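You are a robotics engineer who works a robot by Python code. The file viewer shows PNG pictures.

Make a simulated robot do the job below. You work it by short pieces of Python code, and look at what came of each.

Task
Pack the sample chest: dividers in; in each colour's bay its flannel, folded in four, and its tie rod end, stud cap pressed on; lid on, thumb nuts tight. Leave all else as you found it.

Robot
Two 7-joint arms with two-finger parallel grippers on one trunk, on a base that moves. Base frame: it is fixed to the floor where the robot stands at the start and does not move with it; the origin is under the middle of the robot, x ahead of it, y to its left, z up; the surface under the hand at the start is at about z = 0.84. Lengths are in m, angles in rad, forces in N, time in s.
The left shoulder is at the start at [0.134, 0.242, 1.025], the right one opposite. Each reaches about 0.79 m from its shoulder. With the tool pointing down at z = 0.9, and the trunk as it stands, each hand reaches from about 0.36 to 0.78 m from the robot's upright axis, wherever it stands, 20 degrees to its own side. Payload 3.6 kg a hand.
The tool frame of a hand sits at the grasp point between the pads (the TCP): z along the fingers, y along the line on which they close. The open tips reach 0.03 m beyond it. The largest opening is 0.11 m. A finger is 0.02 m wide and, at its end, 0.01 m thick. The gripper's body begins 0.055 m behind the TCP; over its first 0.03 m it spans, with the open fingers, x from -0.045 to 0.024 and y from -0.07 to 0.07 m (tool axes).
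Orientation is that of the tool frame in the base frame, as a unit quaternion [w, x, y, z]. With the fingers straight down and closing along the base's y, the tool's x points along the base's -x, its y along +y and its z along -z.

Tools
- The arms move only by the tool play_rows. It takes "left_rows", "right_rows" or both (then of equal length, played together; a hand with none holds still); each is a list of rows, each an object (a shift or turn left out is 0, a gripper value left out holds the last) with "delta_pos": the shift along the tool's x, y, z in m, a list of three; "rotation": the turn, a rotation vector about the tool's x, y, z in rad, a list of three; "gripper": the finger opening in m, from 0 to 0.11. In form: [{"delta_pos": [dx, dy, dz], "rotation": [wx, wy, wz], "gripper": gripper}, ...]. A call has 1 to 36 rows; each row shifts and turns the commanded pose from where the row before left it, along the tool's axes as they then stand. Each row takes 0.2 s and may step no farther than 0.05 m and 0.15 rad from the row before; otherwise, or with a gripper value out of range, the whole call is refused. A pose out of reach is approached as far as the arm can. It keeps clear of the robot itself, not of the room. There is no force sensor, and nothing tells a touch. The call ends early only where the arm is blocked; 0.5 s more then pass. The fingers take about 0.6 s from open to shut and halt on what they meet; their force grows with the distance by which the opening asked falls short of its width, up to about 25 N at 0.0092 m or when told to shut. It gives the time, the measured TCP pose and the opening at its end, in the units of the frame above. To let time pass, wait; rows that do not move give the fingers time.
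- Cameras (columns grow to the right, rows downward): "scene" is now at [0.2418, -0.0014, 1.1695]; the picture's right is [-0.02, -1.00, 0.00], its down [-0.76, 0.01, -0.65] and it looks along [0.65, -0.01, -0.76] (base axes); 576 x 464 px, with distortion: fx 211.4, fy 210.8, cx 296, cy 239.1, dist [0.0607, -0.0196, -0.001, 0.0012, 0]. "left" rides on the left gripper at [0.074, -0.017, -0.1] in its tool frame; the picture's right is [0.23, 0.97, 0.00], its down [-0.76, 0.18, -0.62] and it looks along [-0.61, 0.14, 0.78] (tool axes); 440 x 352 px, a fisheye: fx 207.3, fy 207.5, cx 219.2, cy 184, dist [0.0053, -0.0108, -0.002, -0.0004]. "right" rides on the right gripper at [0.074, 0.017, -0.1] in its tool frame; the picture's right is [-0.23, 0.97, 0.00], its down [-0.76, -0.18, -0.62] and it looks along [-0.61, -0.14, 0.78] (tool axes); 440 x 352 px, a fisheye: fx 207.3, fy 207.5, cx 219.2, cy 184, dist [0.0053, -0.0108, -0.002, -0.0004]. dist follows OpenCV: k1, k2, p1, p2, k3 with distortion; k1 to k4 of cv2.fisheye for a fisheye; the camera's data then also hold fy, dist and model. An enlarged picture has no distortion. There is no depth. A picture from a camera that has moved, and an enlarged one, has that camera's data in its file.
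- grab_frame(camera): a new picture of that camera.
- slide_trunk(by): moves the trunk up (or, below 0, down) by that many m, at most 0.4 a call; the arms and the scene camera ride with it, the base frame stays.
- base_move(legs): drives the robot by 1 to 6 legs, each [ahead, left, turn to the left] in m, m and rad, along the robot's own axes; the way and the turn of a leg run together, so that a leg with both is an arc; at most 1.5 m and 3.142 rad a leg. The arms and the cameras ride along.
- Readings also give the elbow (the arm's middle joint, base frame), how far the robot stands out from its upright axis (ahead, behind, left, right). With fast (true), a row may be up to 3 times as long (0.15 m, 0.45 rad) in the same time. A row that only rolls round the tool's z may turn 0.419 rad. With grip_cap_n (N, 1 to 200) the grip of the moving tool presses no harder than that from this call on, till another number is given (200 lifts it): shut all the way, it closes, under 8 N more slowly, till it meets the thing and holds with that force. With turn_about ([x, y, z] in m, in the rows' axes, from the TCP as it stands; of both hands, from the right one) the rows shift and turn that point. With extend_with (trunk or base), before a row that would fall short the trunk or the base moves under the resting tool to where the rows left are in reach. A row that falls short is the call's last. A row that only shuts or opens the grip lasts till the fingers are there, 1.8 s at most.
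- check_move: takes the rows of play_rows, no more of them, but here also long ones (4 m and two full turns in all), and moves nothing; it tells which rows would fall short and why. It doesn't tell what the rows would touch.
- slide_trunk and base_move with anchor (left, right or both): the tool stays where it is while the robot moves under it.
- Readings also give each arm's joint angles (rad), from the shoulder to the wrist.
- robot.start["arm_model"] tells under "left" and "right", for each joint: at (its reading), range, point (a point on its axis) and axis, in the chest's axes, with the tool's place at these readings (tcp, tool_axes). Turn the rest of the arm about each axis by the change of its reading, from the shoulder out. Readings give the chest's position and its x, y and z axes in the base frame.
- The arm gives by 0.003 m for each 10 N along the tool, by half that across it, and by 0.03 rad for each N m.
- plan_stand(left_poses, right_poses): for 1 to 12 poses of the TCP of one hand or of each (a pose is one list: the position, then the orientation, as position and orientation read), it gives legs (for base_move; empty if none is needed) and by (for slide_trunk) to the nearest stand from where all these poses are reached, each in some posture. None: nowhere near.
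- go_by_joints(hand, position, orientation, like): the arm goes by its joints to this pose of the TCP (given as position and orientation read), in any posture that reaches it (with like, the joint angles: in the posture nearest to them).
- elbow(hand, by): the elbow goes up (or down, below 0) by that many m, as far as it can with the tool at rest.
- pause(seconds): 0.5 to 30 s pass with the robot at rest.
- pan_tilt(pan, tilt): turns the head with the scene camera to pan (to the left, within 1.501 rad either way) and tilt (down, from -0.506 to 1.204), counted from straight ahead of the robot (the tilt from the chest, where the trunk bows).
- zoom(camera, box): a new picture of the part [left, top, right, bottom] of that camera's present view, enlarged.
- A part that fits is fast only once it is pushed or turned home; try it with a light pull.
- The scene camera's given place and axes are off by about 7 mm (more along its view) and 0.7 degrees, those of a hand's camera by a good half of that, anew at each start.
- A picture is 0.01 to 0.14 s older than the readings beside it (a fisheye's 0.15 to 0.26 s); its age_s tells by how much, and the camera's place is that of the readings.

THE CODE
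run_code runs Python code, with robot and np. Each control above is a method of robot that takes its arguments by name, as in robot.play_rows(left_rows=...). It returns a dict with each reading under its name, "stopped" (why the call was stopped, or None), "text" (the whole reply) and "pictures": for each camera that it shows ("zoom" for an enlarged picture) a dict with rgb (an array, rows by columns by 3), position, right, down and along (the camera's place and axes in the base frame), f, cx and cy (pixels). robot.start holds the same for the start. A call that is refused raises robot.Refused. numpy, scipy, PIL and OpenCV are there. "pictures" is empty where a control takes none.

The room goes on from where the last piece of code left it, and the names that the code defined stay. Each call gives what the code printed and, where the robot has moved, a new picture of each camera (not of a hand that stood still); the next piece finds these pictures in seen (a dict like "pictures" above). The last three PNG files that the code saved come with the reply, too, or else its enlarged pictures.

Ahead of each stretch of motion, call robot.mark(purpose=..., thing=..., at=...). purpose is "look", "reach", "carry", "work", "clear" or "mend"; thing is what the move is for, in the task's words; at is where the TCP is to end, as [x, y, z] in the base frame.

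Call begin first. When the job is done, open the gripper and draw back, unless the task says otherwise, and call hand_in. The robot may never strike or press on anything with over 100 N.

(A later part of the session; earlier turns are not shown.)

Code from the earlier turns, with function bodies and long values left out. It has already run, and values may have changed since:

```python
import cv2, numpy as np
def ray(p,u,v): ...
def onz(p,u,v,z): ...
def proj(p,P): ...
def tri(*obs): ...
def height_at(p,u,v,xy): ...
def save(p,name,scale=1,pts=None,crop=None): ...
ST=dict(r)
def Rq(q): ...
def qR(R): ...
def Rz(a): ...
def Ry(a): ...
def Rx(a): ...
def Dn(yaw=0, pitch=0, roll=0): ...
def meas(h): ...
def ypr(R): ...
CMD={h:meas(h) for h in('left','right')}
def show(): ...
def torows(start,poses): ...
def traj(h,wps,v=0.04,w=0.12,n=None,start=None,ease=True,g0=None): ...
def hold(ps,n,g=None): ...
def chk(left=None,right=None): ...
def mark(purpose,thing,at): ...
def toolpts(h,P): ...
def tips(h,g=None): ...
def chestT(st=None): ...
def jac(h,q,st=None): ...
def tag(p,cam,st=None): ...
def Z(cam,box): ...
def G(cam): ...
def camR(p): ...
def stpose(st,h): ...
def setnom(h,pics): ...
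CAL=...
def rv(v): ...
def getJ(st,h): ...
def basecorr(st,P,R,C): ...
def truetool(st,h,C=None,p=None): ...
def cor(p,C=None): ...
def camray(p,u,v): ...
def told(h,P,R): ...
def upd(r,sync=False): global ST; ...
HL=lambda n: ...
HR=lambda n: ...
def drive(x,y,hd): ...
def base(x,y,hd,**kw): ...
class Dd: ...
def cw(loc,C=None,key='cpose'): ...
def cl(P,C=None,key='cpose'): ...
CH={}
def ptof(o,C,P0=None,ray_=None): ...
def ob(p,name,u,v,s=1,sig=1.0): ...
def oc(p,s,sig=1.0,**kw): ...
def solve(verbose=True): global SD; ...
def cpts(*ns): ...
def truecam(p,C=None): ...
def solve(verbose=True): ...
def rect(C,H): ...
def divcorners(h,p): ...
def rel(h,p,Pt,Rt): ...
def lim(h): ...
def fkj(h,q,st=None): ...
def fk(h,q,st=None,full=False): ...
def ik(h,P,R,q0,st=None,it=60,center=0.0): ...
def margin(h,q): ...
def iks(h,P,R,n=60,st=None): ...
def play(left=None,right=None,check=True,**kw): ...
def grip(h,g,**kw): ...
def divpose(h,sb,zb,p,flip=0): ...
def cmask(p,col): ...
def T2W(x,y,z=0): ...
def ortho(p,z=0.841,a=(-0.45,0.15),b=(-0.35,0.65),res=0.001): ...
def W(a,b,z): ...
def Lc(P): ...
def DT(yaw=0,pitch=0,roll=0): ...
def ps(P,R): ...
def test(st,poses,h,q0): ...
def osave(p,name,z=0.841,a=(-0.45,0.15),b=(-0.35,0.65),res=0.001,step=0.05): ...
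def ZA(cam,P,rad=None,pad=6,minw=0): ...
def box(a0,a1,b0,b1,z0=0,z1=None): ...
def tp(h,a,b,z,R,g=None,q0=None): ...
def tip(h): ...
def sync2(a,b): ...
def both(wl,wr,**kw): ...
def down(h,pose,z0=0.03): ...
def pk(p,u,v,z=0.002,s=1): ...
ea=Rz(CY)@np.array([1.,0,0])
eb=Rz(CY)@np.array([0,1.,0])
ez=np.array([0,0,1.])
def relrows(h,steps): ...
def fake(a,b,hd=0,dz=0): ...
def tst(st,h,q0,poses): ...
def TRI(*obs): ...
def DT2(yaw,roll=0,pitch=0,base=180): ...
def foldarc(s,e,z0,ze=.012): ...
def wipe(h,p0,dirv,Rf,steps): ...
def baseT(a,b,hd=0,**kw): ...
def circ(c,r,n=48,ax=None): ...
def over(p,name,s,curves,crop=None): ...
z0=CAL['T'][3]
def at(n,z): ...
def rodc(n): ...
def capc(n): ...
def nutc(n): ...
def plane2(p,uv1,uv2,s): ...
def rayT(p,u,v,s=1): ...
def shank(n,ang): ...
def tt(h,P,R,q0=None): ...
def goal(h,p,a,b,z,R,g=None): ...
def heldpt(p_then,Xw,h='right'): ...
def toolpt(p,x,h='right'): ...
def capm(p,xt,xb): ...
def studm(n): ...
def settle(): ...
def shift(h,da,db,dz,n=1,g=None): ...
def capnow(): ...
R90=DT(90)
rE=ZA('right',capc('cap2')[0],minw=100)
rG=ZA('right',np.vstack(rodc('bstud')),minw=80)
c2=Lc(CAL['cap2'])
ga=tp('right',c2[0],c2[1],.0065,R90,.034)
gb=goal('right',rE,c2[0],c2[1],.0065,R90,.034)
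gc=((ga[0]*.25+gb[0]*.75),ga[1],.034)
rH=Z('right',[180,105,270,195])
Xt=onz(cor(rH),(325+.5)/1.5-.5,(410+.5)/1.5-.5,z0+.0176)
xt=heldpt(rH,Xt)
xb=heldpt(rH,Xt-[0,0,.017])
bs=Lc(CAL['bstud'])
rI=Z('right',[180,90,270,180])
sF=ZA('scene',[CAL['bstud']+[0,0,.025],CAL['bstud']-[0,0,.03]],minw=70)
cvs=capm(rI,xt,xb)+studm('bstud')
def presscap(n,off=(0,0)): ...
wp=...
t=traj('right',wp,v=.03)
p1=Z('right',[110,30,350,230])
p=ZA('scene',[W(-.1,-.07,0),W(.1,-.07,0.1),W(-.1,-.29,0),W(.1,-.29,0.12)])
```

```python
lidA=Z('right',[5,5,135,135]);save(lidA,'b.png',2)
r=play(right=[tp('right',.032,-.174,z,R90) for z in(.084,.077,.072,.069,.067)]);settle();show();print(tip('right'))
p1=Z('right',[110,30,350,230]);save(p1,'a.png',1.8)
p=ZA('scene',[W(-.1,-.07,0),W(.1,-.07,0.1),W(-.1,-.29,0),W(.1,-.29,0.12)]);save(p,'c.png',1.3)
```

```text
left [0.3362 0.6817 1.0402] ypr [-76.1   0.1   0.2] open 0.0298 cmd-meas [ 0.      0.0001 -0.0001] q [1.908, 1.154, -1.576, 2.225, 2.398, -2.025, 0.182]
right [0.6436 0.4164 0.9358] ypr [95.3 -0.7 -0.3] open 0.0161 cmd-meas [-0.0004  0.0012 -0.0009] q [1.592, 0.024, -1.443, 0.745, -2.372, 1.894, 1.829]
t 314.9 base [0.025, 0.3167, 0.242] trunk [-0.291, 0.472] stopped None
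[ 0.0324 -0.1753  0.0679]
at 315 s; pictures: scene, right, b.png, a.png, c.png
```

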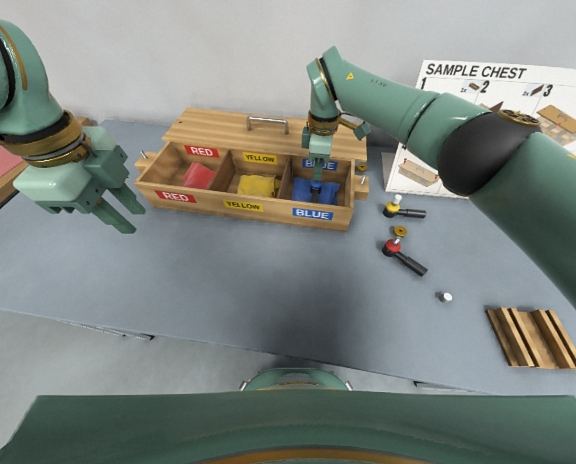

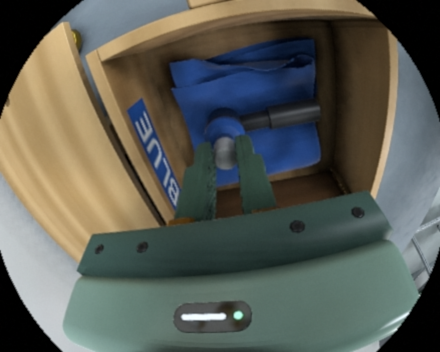

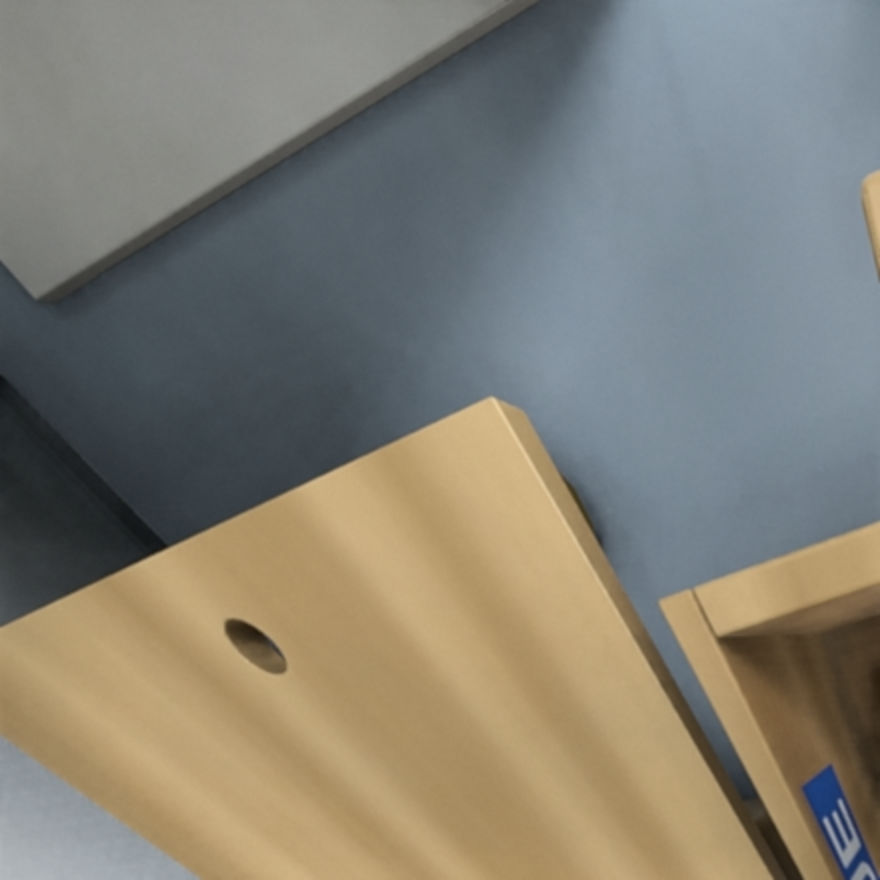

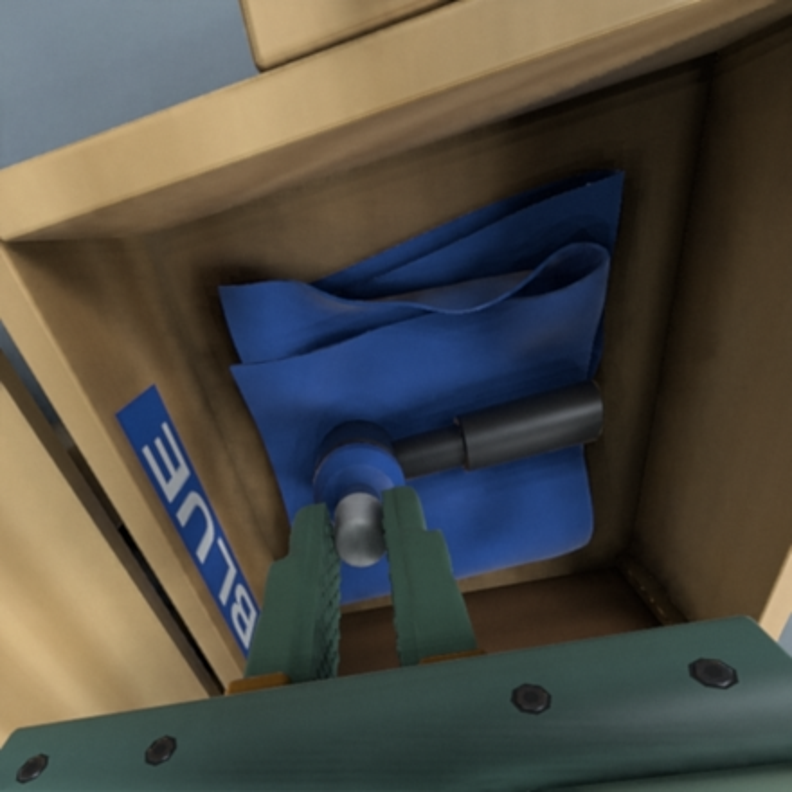

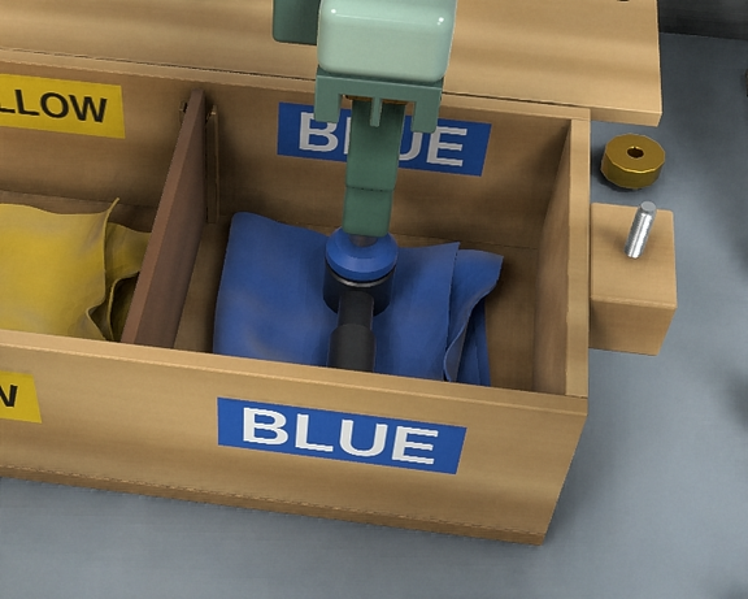

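```python
mark('clear','blue tie rod end',list(W(.03,-.18,.15)))
t=shift('right',0,0,-.0008,1);t+=[(t[-1][0],t[-1][1],g) for g in(.02,.034,.034)]
c3=Lc(CAL['cap3']);R142=DT(142.5)
wp=[tp('right',.031,-.175,.10,R90,.034),tp('right',-.01,-.215,.135,DT(98),.034),tp('right',-.14,-.36,.125,DT(125),.034),tp('right',c3[0]+.008,c3[1]+.01,.062,DT(141),.034),tp('right',c3[0]+.001,c3[1]+.001,.04,R142,.034)]
t2=traj('right',wp,start=t[-1][:2],g0=.034,v=.04,w=.135)
r=play(right=t)
mark('reach','stud cap',list(W(c3[0],c3[1],.036)))
r=play(right=t2);settle();show();print(tip('right'))
cv=rodc('rstud')+capc('cap3')
rE=ZA('right',capc('cap3')[0],minw=100);over(rE,'a.png',2,cv)
rG=ZA('right',np.vstack(rodc('rstud')),minw=80);over(rG,'b.png',1.5,cv)
p=ZA('scene',[W(-.1,-.07,0),W(.1,-.07,0.1),W(-.1,-.29,0),W(.1,-.29,0.12)]);over(p,'c.png',1.6,[circ(W(.0324,-.1753,.079),.008)]);sBlue=p
```

```text
left [0.336  0.6815 1.0404] ypr [-76.1   0.    0.3] open 0.0298 cmd-meas [ 0.0002  0.0003 -0.0003] q [1.909, 1.154, -1.576, 2.227, 2.4, -2.026, 0.183]
right [0.3975 0.088  0.9079] ypr [147.6   0.2   0.2] open 0.0335 cmd-meas [ 0.0004  0.0016 -0.0002] q [1.367, 1.438, -1.531, 2.471, -2.363, 1.7, 1.346]
t 319.6 base [0.025, 0.3167, 0.242] trunk [-0.291, 0.472] stopped None
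[-0.2406 -0.4806  0.0402]
at 320 s; pictures: scene, right, a.png, b.png, c.png
```

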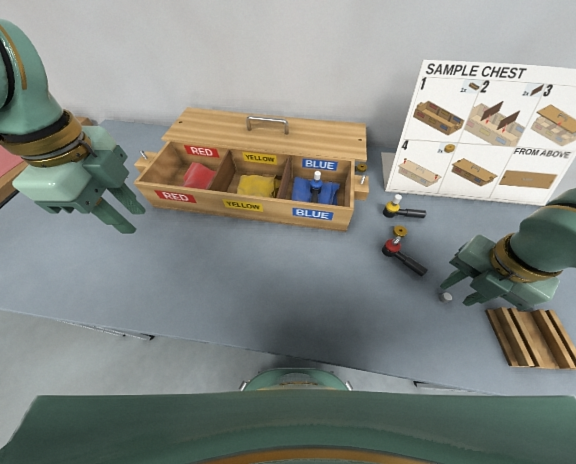

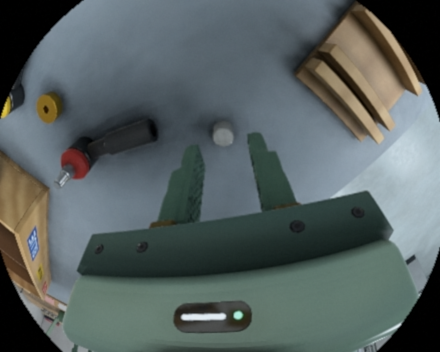

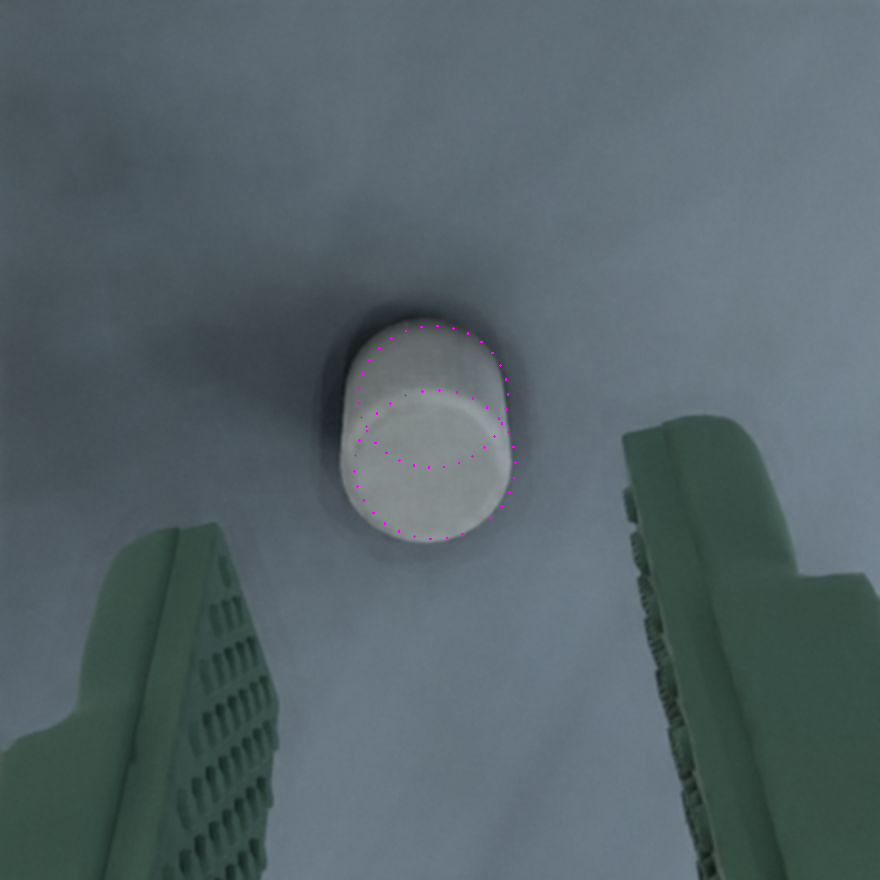

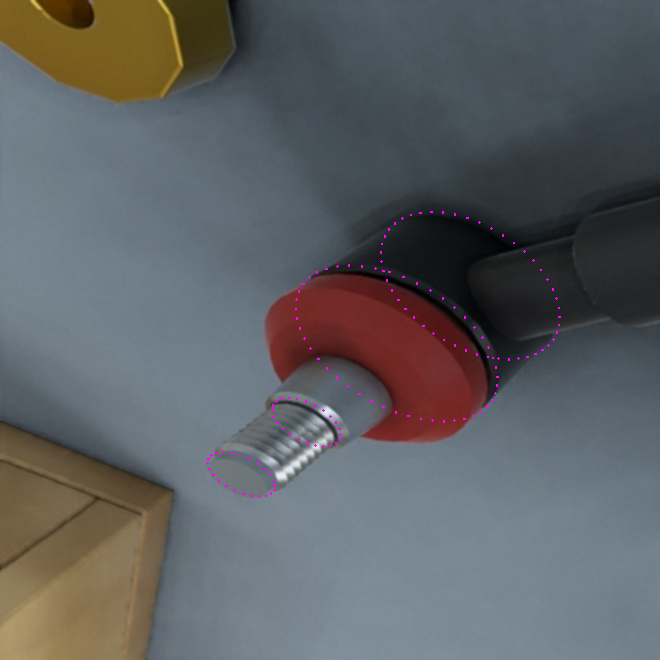

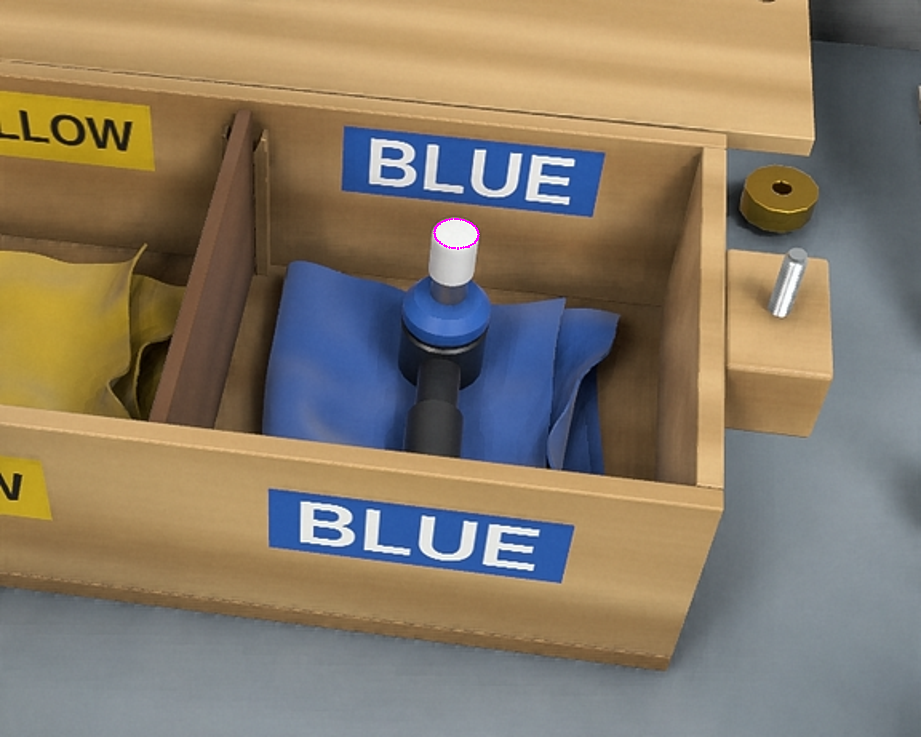

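```python
ob(rE,'cap3',426,467,2,1.5);ob(rG,'rstud',241,475,1.5)
nutA=ZA('right',np.vstack(nutc('nut1')),minw=70)
solve(False)
c3=Lc(CAL['cap3']);print(c3,Lc(CAL['rstud']))
ga=tp('right',c3[0],c3[1],.0065,R142,.034);gb=goal('right',rE,c3[0],c3[1],.0065,R142,.034)
gc=((ga[0]*.25+gb[0]*.75),ga[1],.034)
r=play(right=down('right',gc,.034));print(tip('right'))
assert np.linalg.norm(tip('right')[:2]-c3[:2])<.002
mark('carry','stud cap',list(W(-.137,-.376,.104)))
r=play(right=[(gc[0],gc[1],g) for g in(.02,0,0)],check=False);show();print(tip('right'))
rH=Z('right',[180,105,270,195])
Xt=onz(cor(rH),(328+.5)/1.5-.5,(411+.5)/1.5-.5,z0+.0176);xt=heldpt(rH,Xt);xb=heldpt(rH,Xt-[0,0,.017]);print('cap in tool',xt,xb)
rs=Lc(CAL['rstud'])
wp=[tp('right',c3[0]+.002,c3[1]+.002,.04,R142),tp('right',-.205,-.445,.082,R142),tp('right',rs[0]-.009,rs[1]-.008,.085,R142),tp('right',rs[0]+.0005,rs[1]+.0012,.075,R142)]
r=play(right=traj('right',wp,v=.028));settle();show();print(tip('right'))
rI=Z('right',[180,90,270,180]);sF=ZA('scene',[CAL['rstud']+[0,0,.025],CAL['rstud']-[0,0,.03]],minw=70)
cvs=capm(rI,xt,xb)+studm('rstud')
over(nutA,'a.png',1.5,nutc('nut1'));over(rI,'b.png',2,cvs);over(sF,'c.png',1.6,cvs)
print(Lc(toolpt(rI,xb)),Lc(CAL['rstud']))
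```

```text
chi2 132.3 nobs 277 bad []
[-0.2408 -0.4799  0.0174] [-0.1373 -0.3762  0.0619]
[-0.2401 -0.4803  0.0065]
left [0.336  0.6815 1.0404] ypr [-76.1   0.    0.3] open 0.0298 cmd-meas [ 0.0002  0.0003 -0.0003] q [1.909, 1.154, -1.576, 2.227, 2.4, -2.026, 0.183]
right [0.3976 0.0883 0.8745] ypr [147.6   0.3   0.3] open 0.0161 cmd-meas [ 0.0003  0.002  -0.0005] q [1.285, 1.405, -1.573, 2.426, -2.429, 1.607, 1.395]
t 321.5 base [0.025, 0.3167, 0.242] trunk [-0.291, 0.472] stopped None
[-0.2404 -0.4805  0.0066]
cap in tool [-0.0005 -0.0002  0.0192] [-0.0005 -0.0002  0.0362]
left [0.336  0.6816 1.0404] ypr [-76.1   0.1   0.2] open 0.0298 cmd-meas [ 0.0002  0.0002 -0.0003] q [1.908, 1.154, -1.576, 2.225, 2.398, -2.025, 0.182]
right [0.4921 0.2001 0.9425] ypr [147.6   0.2   0.3] open 0.0161 cmd-meas [ 0.0001  0.0022 -0.0003] q [1.529, 0.946, -1.478, 2.091, -2.32, 1.916, 1.332]
t 324.2 base [0.025, 0.3167, 0.242] trunk [-0.291, 0.472] stopped None
[-0.137  -0.377   0.0753]
[-0.1374 -0.3766  0.0692] [-0.1373 -0.3762  0.0619]
at 324 s; pictures: scene, right, a.png, b.png, c.png
```

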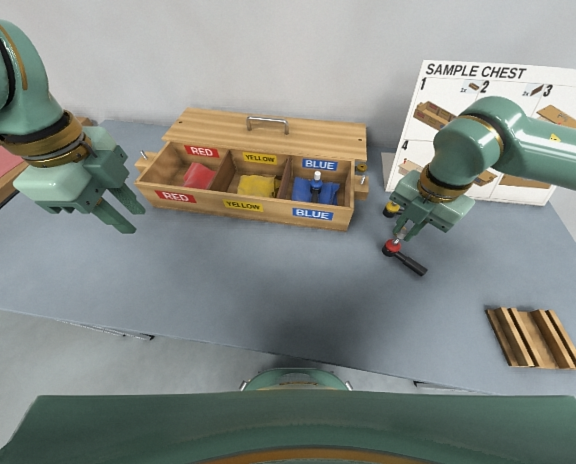

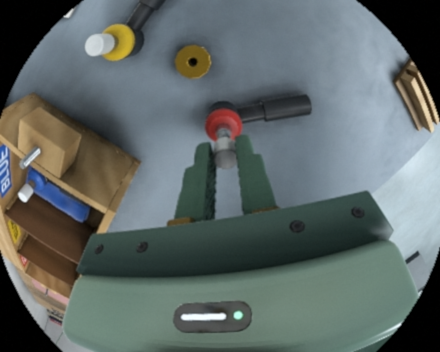

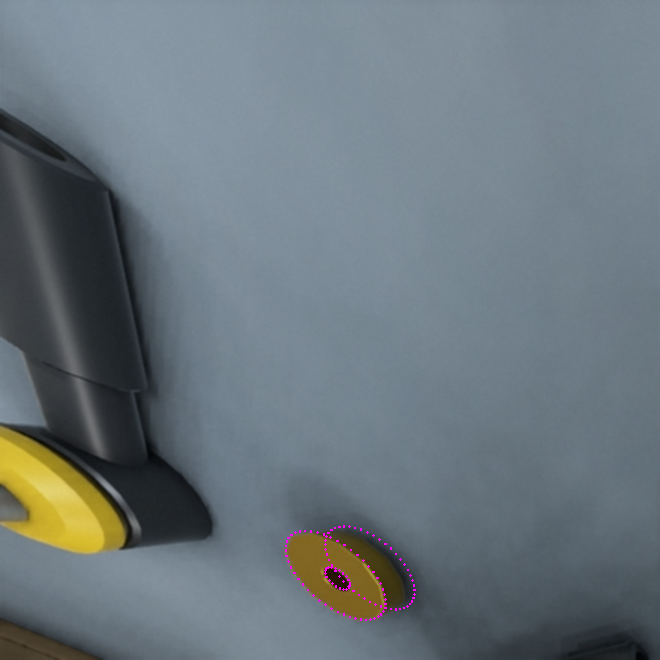

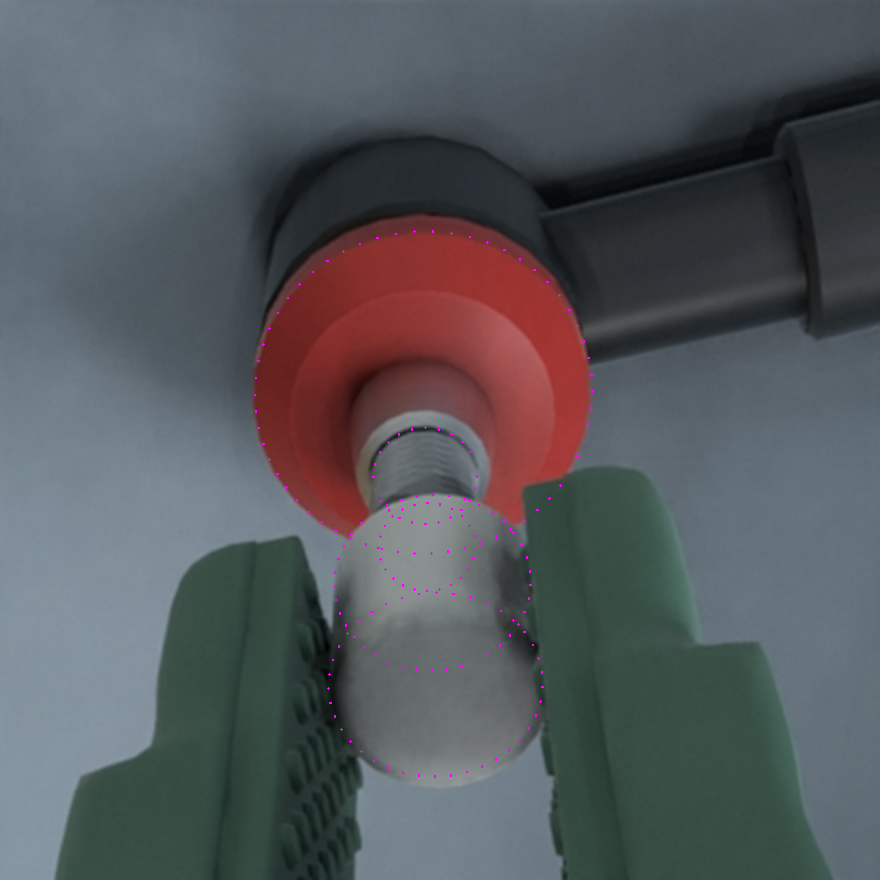

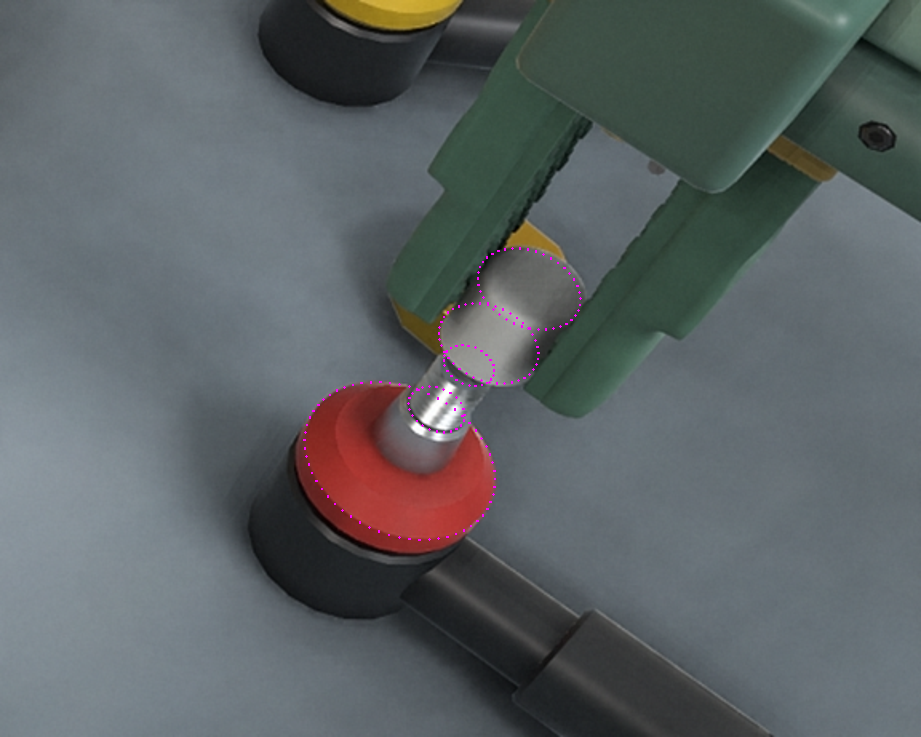

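```python
nutB=ZA('right',np.vstack(nutc('nut1')),minw=70);over(nutB,'c.png',2,nutc('nut1'))
presscap('rstud',(0,.0003))
```

```text
in [ 0.0007  0.0006 -0.0094] -0.0004314358958256159
pressed [ 0.0005  0.0003 -0.0139] -0.008431435895825623
pulled [ 0.0007  0.0002 -0.0085]
at 328 s; pictures: scene, right, c.png, a.png, b.png
```

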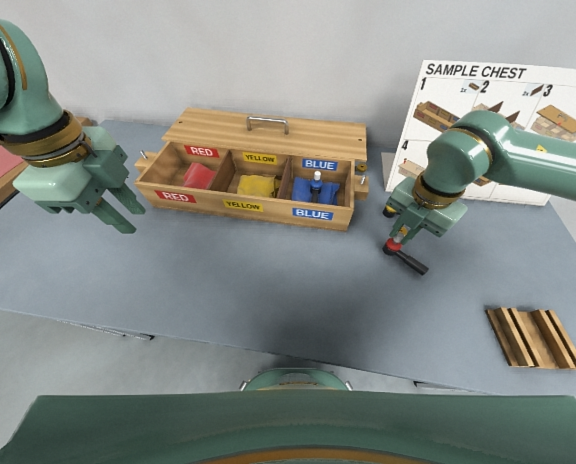

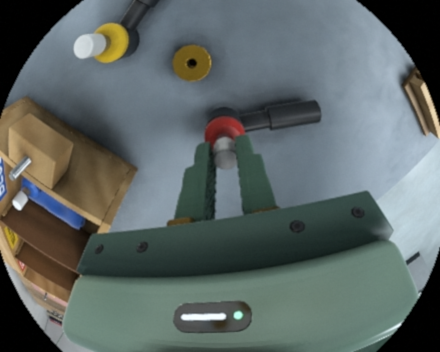

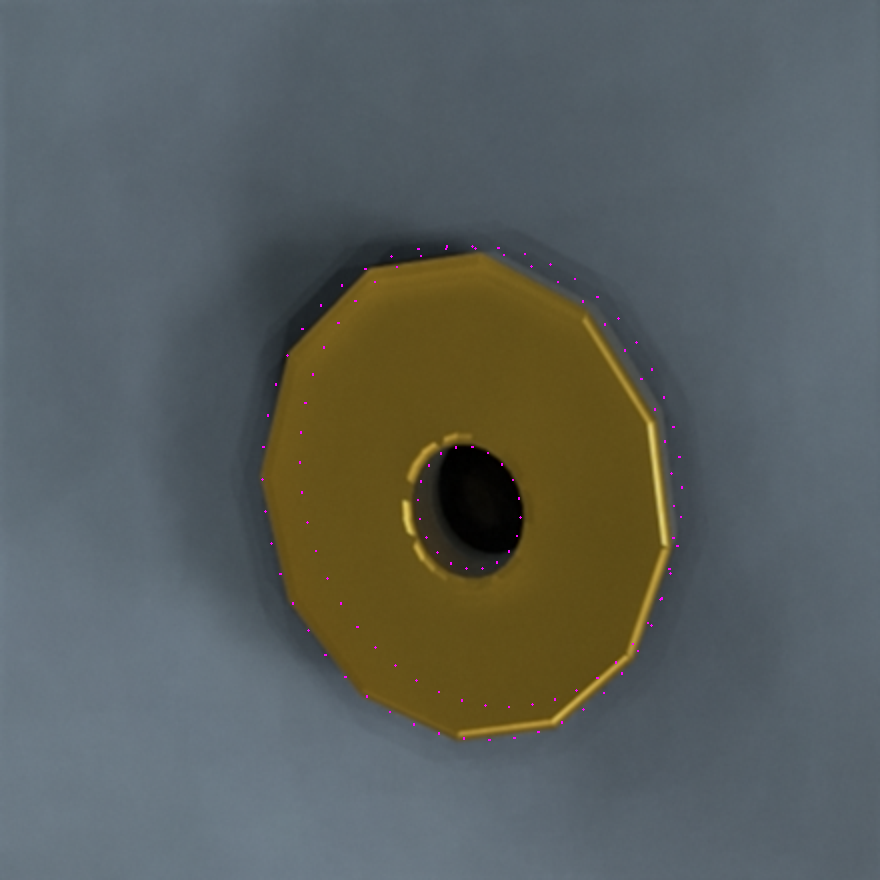

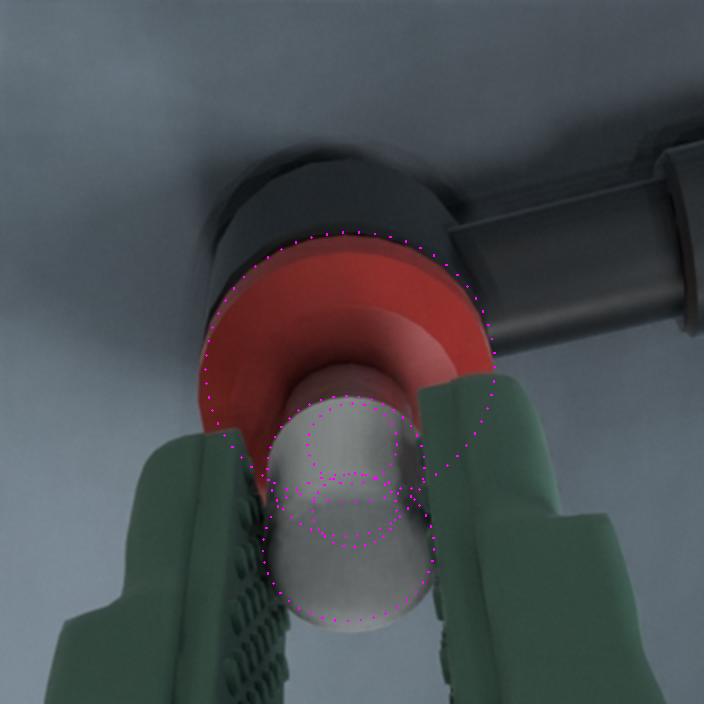

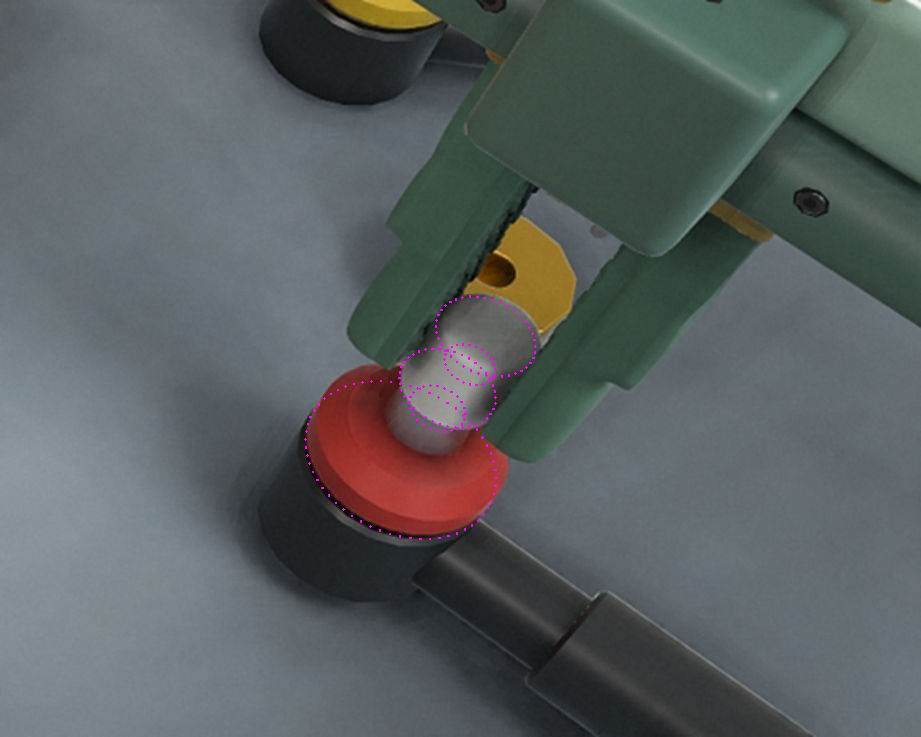

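```python
lidS1=Z('scene',[150,90,260,178]);save(lidS1,'a.png',2)
lidS2=Z('scene',[225,95,321,172]);save(lidS2,'b.png',2)
lidS3=Z('scene',[300,110,400,190]);save(lidS3,'c.png',2)
```

```text
at 328 s; pictures: a.png, b.png, c.png
```

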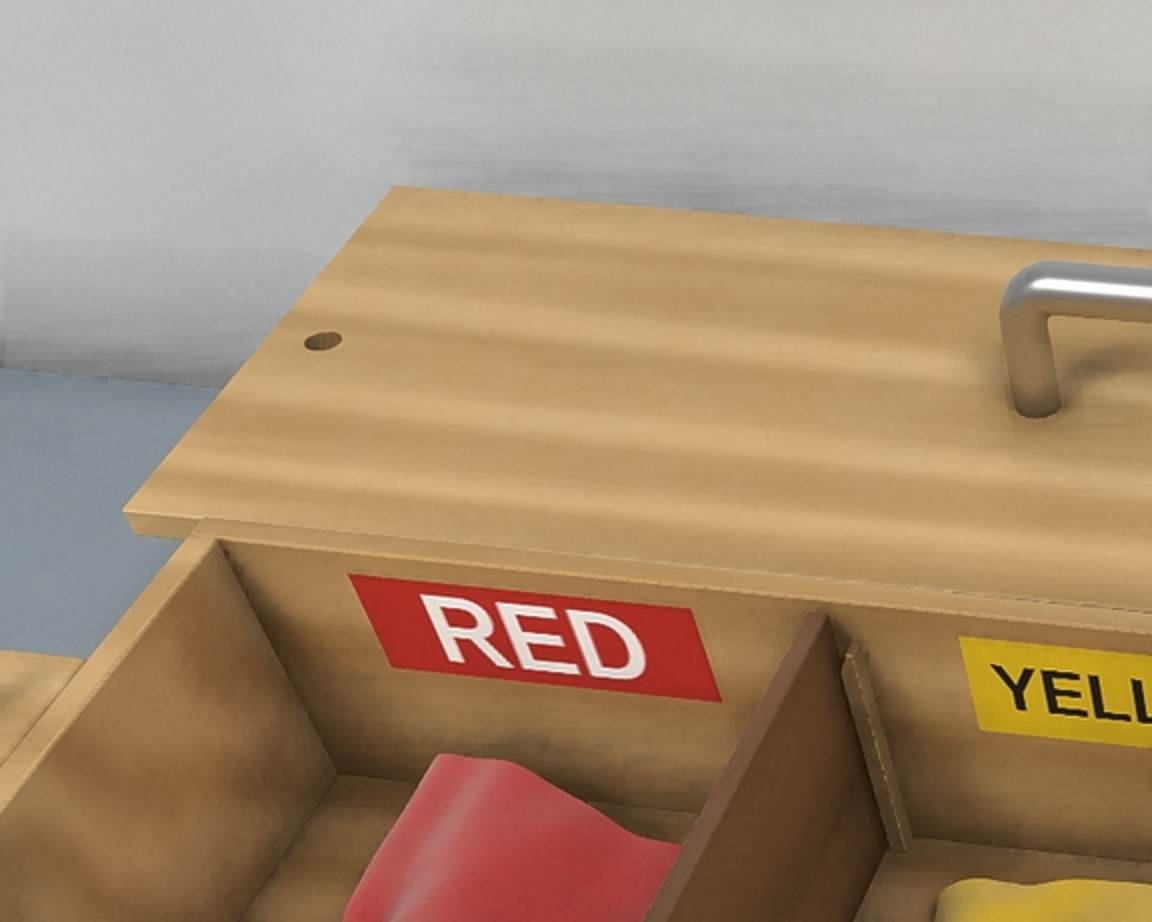

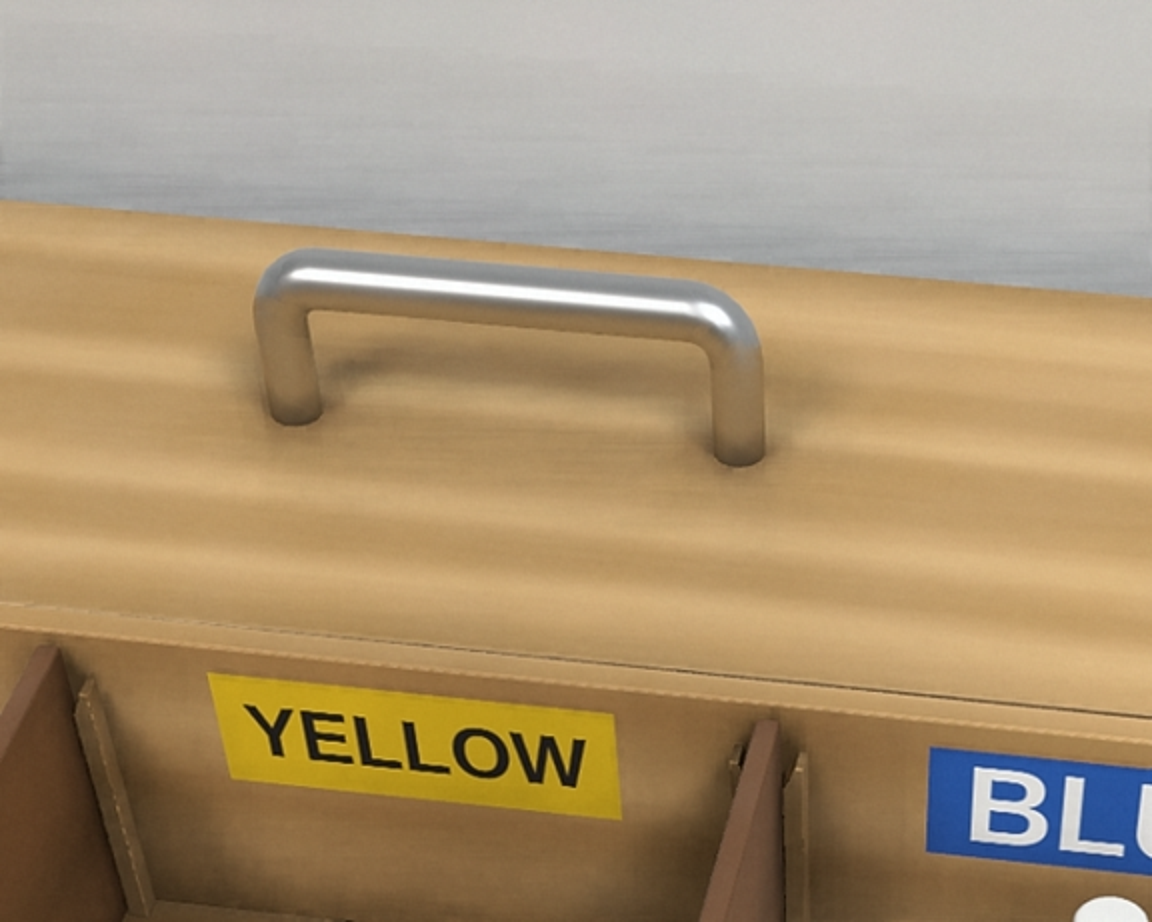

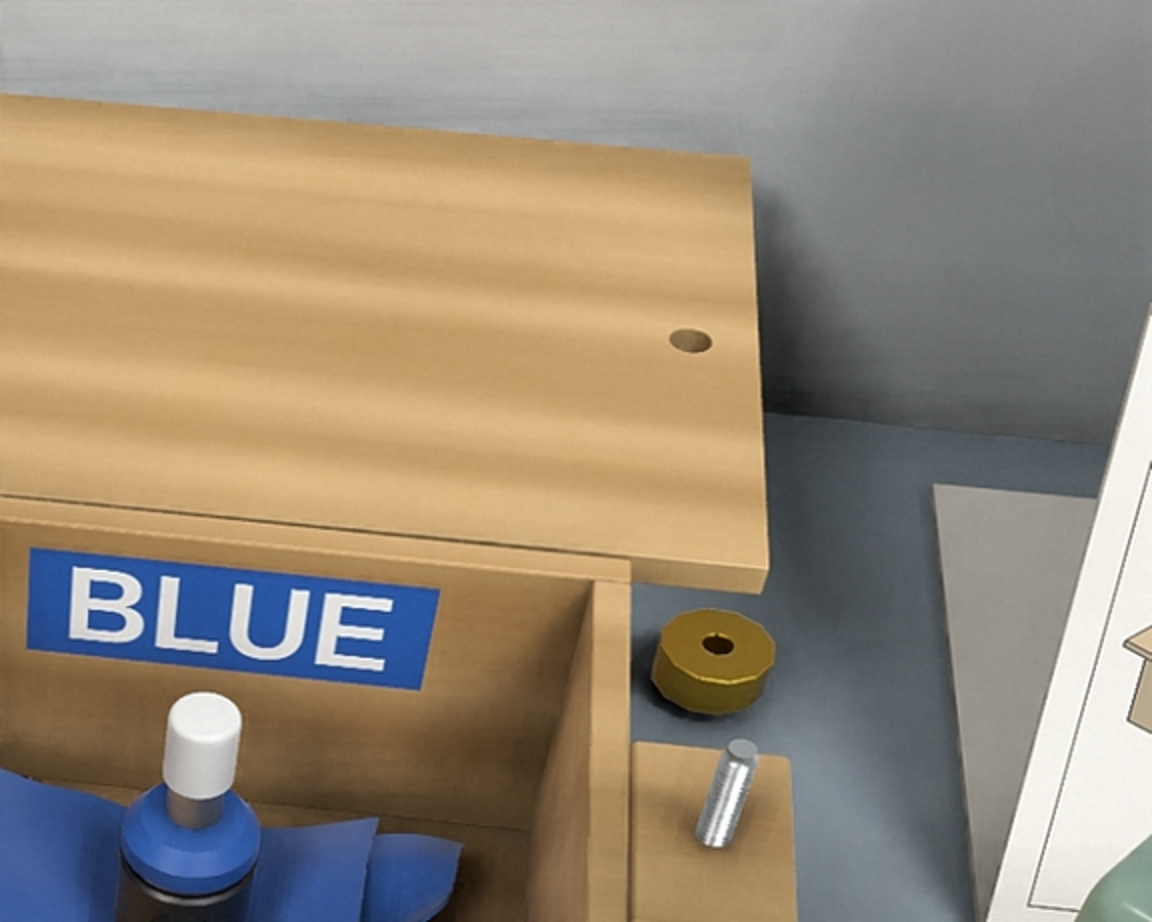

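```python
print('holeR',TRI((lidS3,690,340,2),(lidA,256,646,2)));print('nrT',TRI((lidS3,768,570,2),(lidA,493,397,2)),'nrB',TRI((lidS3,762,593,2),(lidA,524,413,2)))
zl=TRI((lidS3,690,340,2),(lidA,256,646,2))[0][2]
for n,p_,u,v in[('holeL',lidS1,323,341),('nl',lidS1,123,511),('fl',lidS1,393,185),('footL',lidS2,296,411),('footR',lidS2,739,452),('holeR',lidS3,690,340),('nr',lidS3,768,570),('fr',lidS3,750,157)]: print(n,pk(p_,u,v,zl,2))
o,d=rayT(lidS2,515,297,2);ah=pk(lidS2,517,431,zl,2)[0];print('bar',o+d*(ah-o[0])/d[0])
```

```text
holeR (array([ 0.2024, -0.2881,  0.0784]), [0.0002, 0.0002])
nrT (array([ 0.1096, -0.3065,  0.0773]), [0.0002, 0.0002]) nrB (array([ 0.1094, -0.3065,  0.0706]), [0.0002, 0.0002])
holeL [0.2005 0.2875 0.0784]
nl [0.1066 0.3048 0.0784]
fl [0.294  0.3063 0.0784]
footL [0.2018 0.06   0.0784]
footR [ 0.2018 -0.0603  0.0784]
holeR [ 0.2023 -0.2879  0.0784]
nr [ 0.1079 -0.306   0.0784]
fr [ 0.2956 -0.3056  0.0784]
bar [ 0.202  -0.0036  0.1139]
at 328 s; pictures: none, as the robot has not moved
```

```python
qr=np.array(ST['right_joint angles'])
PR=[((.032,.165,.067),DT(90)),((.03,.16,.19),DT(100)),((-.012,-.386,.054),DT(180)),((.032,0,.067),DT(90)),
    ((.2015+.005,0,.10),DT(90,15)),((.2015+.005,0,.10),DT(90,22)),((.003,0,.118),DT(90,22)),((.162,-.291,.006),DT(180,0)),((.162,-.291,.006),DT(180,10)),((-.079,-.405,.006),DT(180)),((0,-.2888,.1),DT(180)),((0,.2888,.1),DT(180)),((0,.2888,.13),DT(180))]
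print('redbay redhi ycap ybay h15 h22 lidon n2v n2p10 n1 studR studL studLhi')
for a,b,hd in[(-.6,.06,25),(-.6,.09,25),(-.6,.03,30),(-.6,.06,30),(-.6,.06,35),(-.6,.12,20),(-.6,.1,30)]:
    st=fake(a,b,hd);print(a,b,hd,tst(st,'right',qr,PR))
```

```text
redbay redhi ycap ybay h15 h22 lidon n2v n2p10 n1 studR studL studLhi
-0.6 0.06 25 ['0.000/0.47/1.05', '0.000/0.55/1.07', '0.000/0.85/1.41', '0.000/0.66/1.49', '0.000/0.52/0.55', '0.000/0.56/0.87', '0.000/0.37/2.01', '0.029/0.01/0.04', '0.000/0.60/0.64', '0.000/0.75/1.60', '0.000/0.70/1.61', '0.000/0.28/0.45', '0.000/0.28/0.45']
-0.6 0.09 25 ['0.000/0.47/1.17', '0.000/0.55/1.18', '0.000/0.88/1.31', '0.000/0.68/1.53', '0.000/0.61/0.65', '0.000/0.58/0.93', '0.000/0.37/2.04', '0.039/0.12/0.16', '0.000/0.43/0.47', '0.000/0.75/1.50', '0.000/0.73/1.55', '0.000/0.45/0.78', '0.000/0.47/0.78']
-0.6 0.03 30 ['0.000/0.47/1.09', '0.000/0.54/1.11', '0.000/0.78/1.53', '0.000/0.68/1.55', '0.000/0.65/0.73', '0.000/0.56/0.98', '0.000/0.36/2.04', '0.002/0.16/0.19', '0.000/0.69/0.86', '0.000/0.60/1.70', '0.000/0.72/1.70', '0.000/0.35/0.47', '0.000/0.35/0.47']
-0.6 0.06 30 ['0.000/0.47/1.21', '0.000/0.54/1.22', '0.000/0.77/1.44', '0.000/0.70/1.59', '0.000/0.67/0.81', '0.000/0.58/1.04', '0.000/0.36/2.09', '0.014/0.31/0.43', '0.000/0.46/0.77', '0.000/0.53/1.61', '0.000/0.66/1.65', '0.000/0.53/0.79', '0.000/0.53/0.80']
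-0.6 0.06 35 ['0.000/0.47/1.34', '0.000/0.53/1.35', '0.000/0.64/1.45', '0.000/0.72/1.68', '0.000/0.68/0.97', '0.000/0.59/1.17', '0.000/0.34/2.16', '0.002/0.16/0.19', '0.000/0.70/0.85', '0.000/0.48/1.60', '0.000/0.70/1.68', '0.000/0.50/1.01', '0.000/0.51/1.01']
-0.6 0.12 20 ['0.000/0.48/1.11', '0.000/0.56/1.12', '0.000/0.88/1.16', '0.000/0.66/1.45', '0.000/0.29/0.32', '0.000/0.59/0.78', '0.000/0.39/1.99', '0.064/0.01/0.04', '0.023/0.01/0.04', '0.000/0.88/1.37', '0.000/0.67/1.43', '0.000/0.41/0.75', '0.000/0.41/0.75']
-0.6 0.1 30 ['0.000/0.47/1.34', '0.000/0.54/1.35', '0.000/0.77/1.29', '0.000/0.71/1.63', '0.000/0.69/0.87', '0.000/0.60/1.09', '0.000/0.37/2.13', '0.033/0.16/0.44', '0.000/0.44/0.58', '0.000/0.53/1.47', '0.000/0.65/1.56', '0.000/0.69/1.05', '0.000/0.69/1.05']
at 328 s; pictures: none, as the robot has not moved
```

```python
mark('carry','red tie rod end',list(W(.032,.168,.1)))
r=play(right=traj('right',[tp('right',-.137,-.374,.11,R142),tp('right',-.137,-.365,.165,DT(135))],v=.035))
r=baseT(-.607,.06,30);settle();show();print(tip('right'),tip('left'))
sH=ZA('scene',cpts('otnl','otfl','obnl','studTl','oYTR','iYTR'));save(sH,'a.png',2,pts=proj(cor(sH),cpts(*CH)))
sI=ZA('scene',cpts('otnr','otfr','obnr','studTr','oYTR','iYTR'));save(sI,'b.png',2,pts=proj(cor(sI),cpts(*CH)))
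for p_,s_ in((sH,2),(sI,2)):
    uv=(proj(cor(p_),cpts(*CH))+.5)*s_-.5;H_,W_=p_['rgb'].shape[:2]
    print({n:tuple(int(round(x)) for x in u) for n,u in zip(CH,uv) if 0<u[0]<W_*s_ and 0<u[1]<H_*s_ and n[0] in'oi' or n[:4]=='stud'})
```

```text
base at [-0.6035  0.0612] 29.934792329830923 None
left [0.1456 1.0431 1.0404] ypr [-54.8  -0.    0.3] open 0.0298 cmd-meas [-0.0005  0.0011 -0.0005] q [1.908, 1.154, -1.576, 2.225, 2.398, -2.025, 0.182]
right [0.4627 0.661  1.0324] ypr [161.8  -0.1   0.3] open 0.0161 cmd-meas [-0.0005  0.0015  0.0002] q [1.717, 0.906, -1.396, 2.079, -2.234, 2.14, 1.374]
t 332.5 base [-0.0101, 0.592, 0.616] trunk [-0.291, 0.472] stopped None
[-0.1249  0.0856  0.1653] [-0.4075  0.4952  0.1703]
{'oRTL': (181, 470), 'iRTL': (360, 169), 'oRTR': (460, 582), 'iRTR': (610, 253), 'oRBL': (166, 526), 'iRBL': (339, 231), 'oRBR': (431, 636), 'iRBR': (578, 313), 'oYTL': (694, 676), 'iYTL': (816, 322), 'oYTR': (1033, 813), 'iYTR': (1111, 420), 'oYBL': (652, 727), 'iYBL': (774, 381), 'oYBR': (970, 860), 'iYBR': (1054, 478), 'otnl': (73, 393), 'obnl': (45, 554), 'itnl': (105, 387), 'ibnl': (76, 532), 'otfl': (269, 109), 'obfl': (224, 280), 'itfl': (281, 127), 'ibfl': (239, 280), 'studTl': (145, 170), 'studBl': (135, 222), 'studTr': (2140, 864), 'studBr': (2034, 903)}
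{'oYTR': (241, 437), 'iYTR': (320, 43), 'oYBR': (179, 484), 'iYBR': (263, 102), 'oBTL': (528, 553), 'iBTL': (566, 126), 'oBTR': (949, 722), 'iBTR': (921, 244), 'oBBL': (447, 595), 'iBBL': (495, 182), 'oBBR': (838, 758), 'iBBR': (828, 298), 'obnr': (869, 874), 'ibnr': (866, 827), 'otfr': (1109, 268), 'obfr': (831, 412), 'itfr': (1080, 276), 'ibfr': (831, 406), 'studTl': (-648, -207), 'studBl': (-658, -155), 'studTr': (1351, 489), 'studBr': (1245, 528)}
at 332 s; pictures: scene, right, left, a.png, b.png
```

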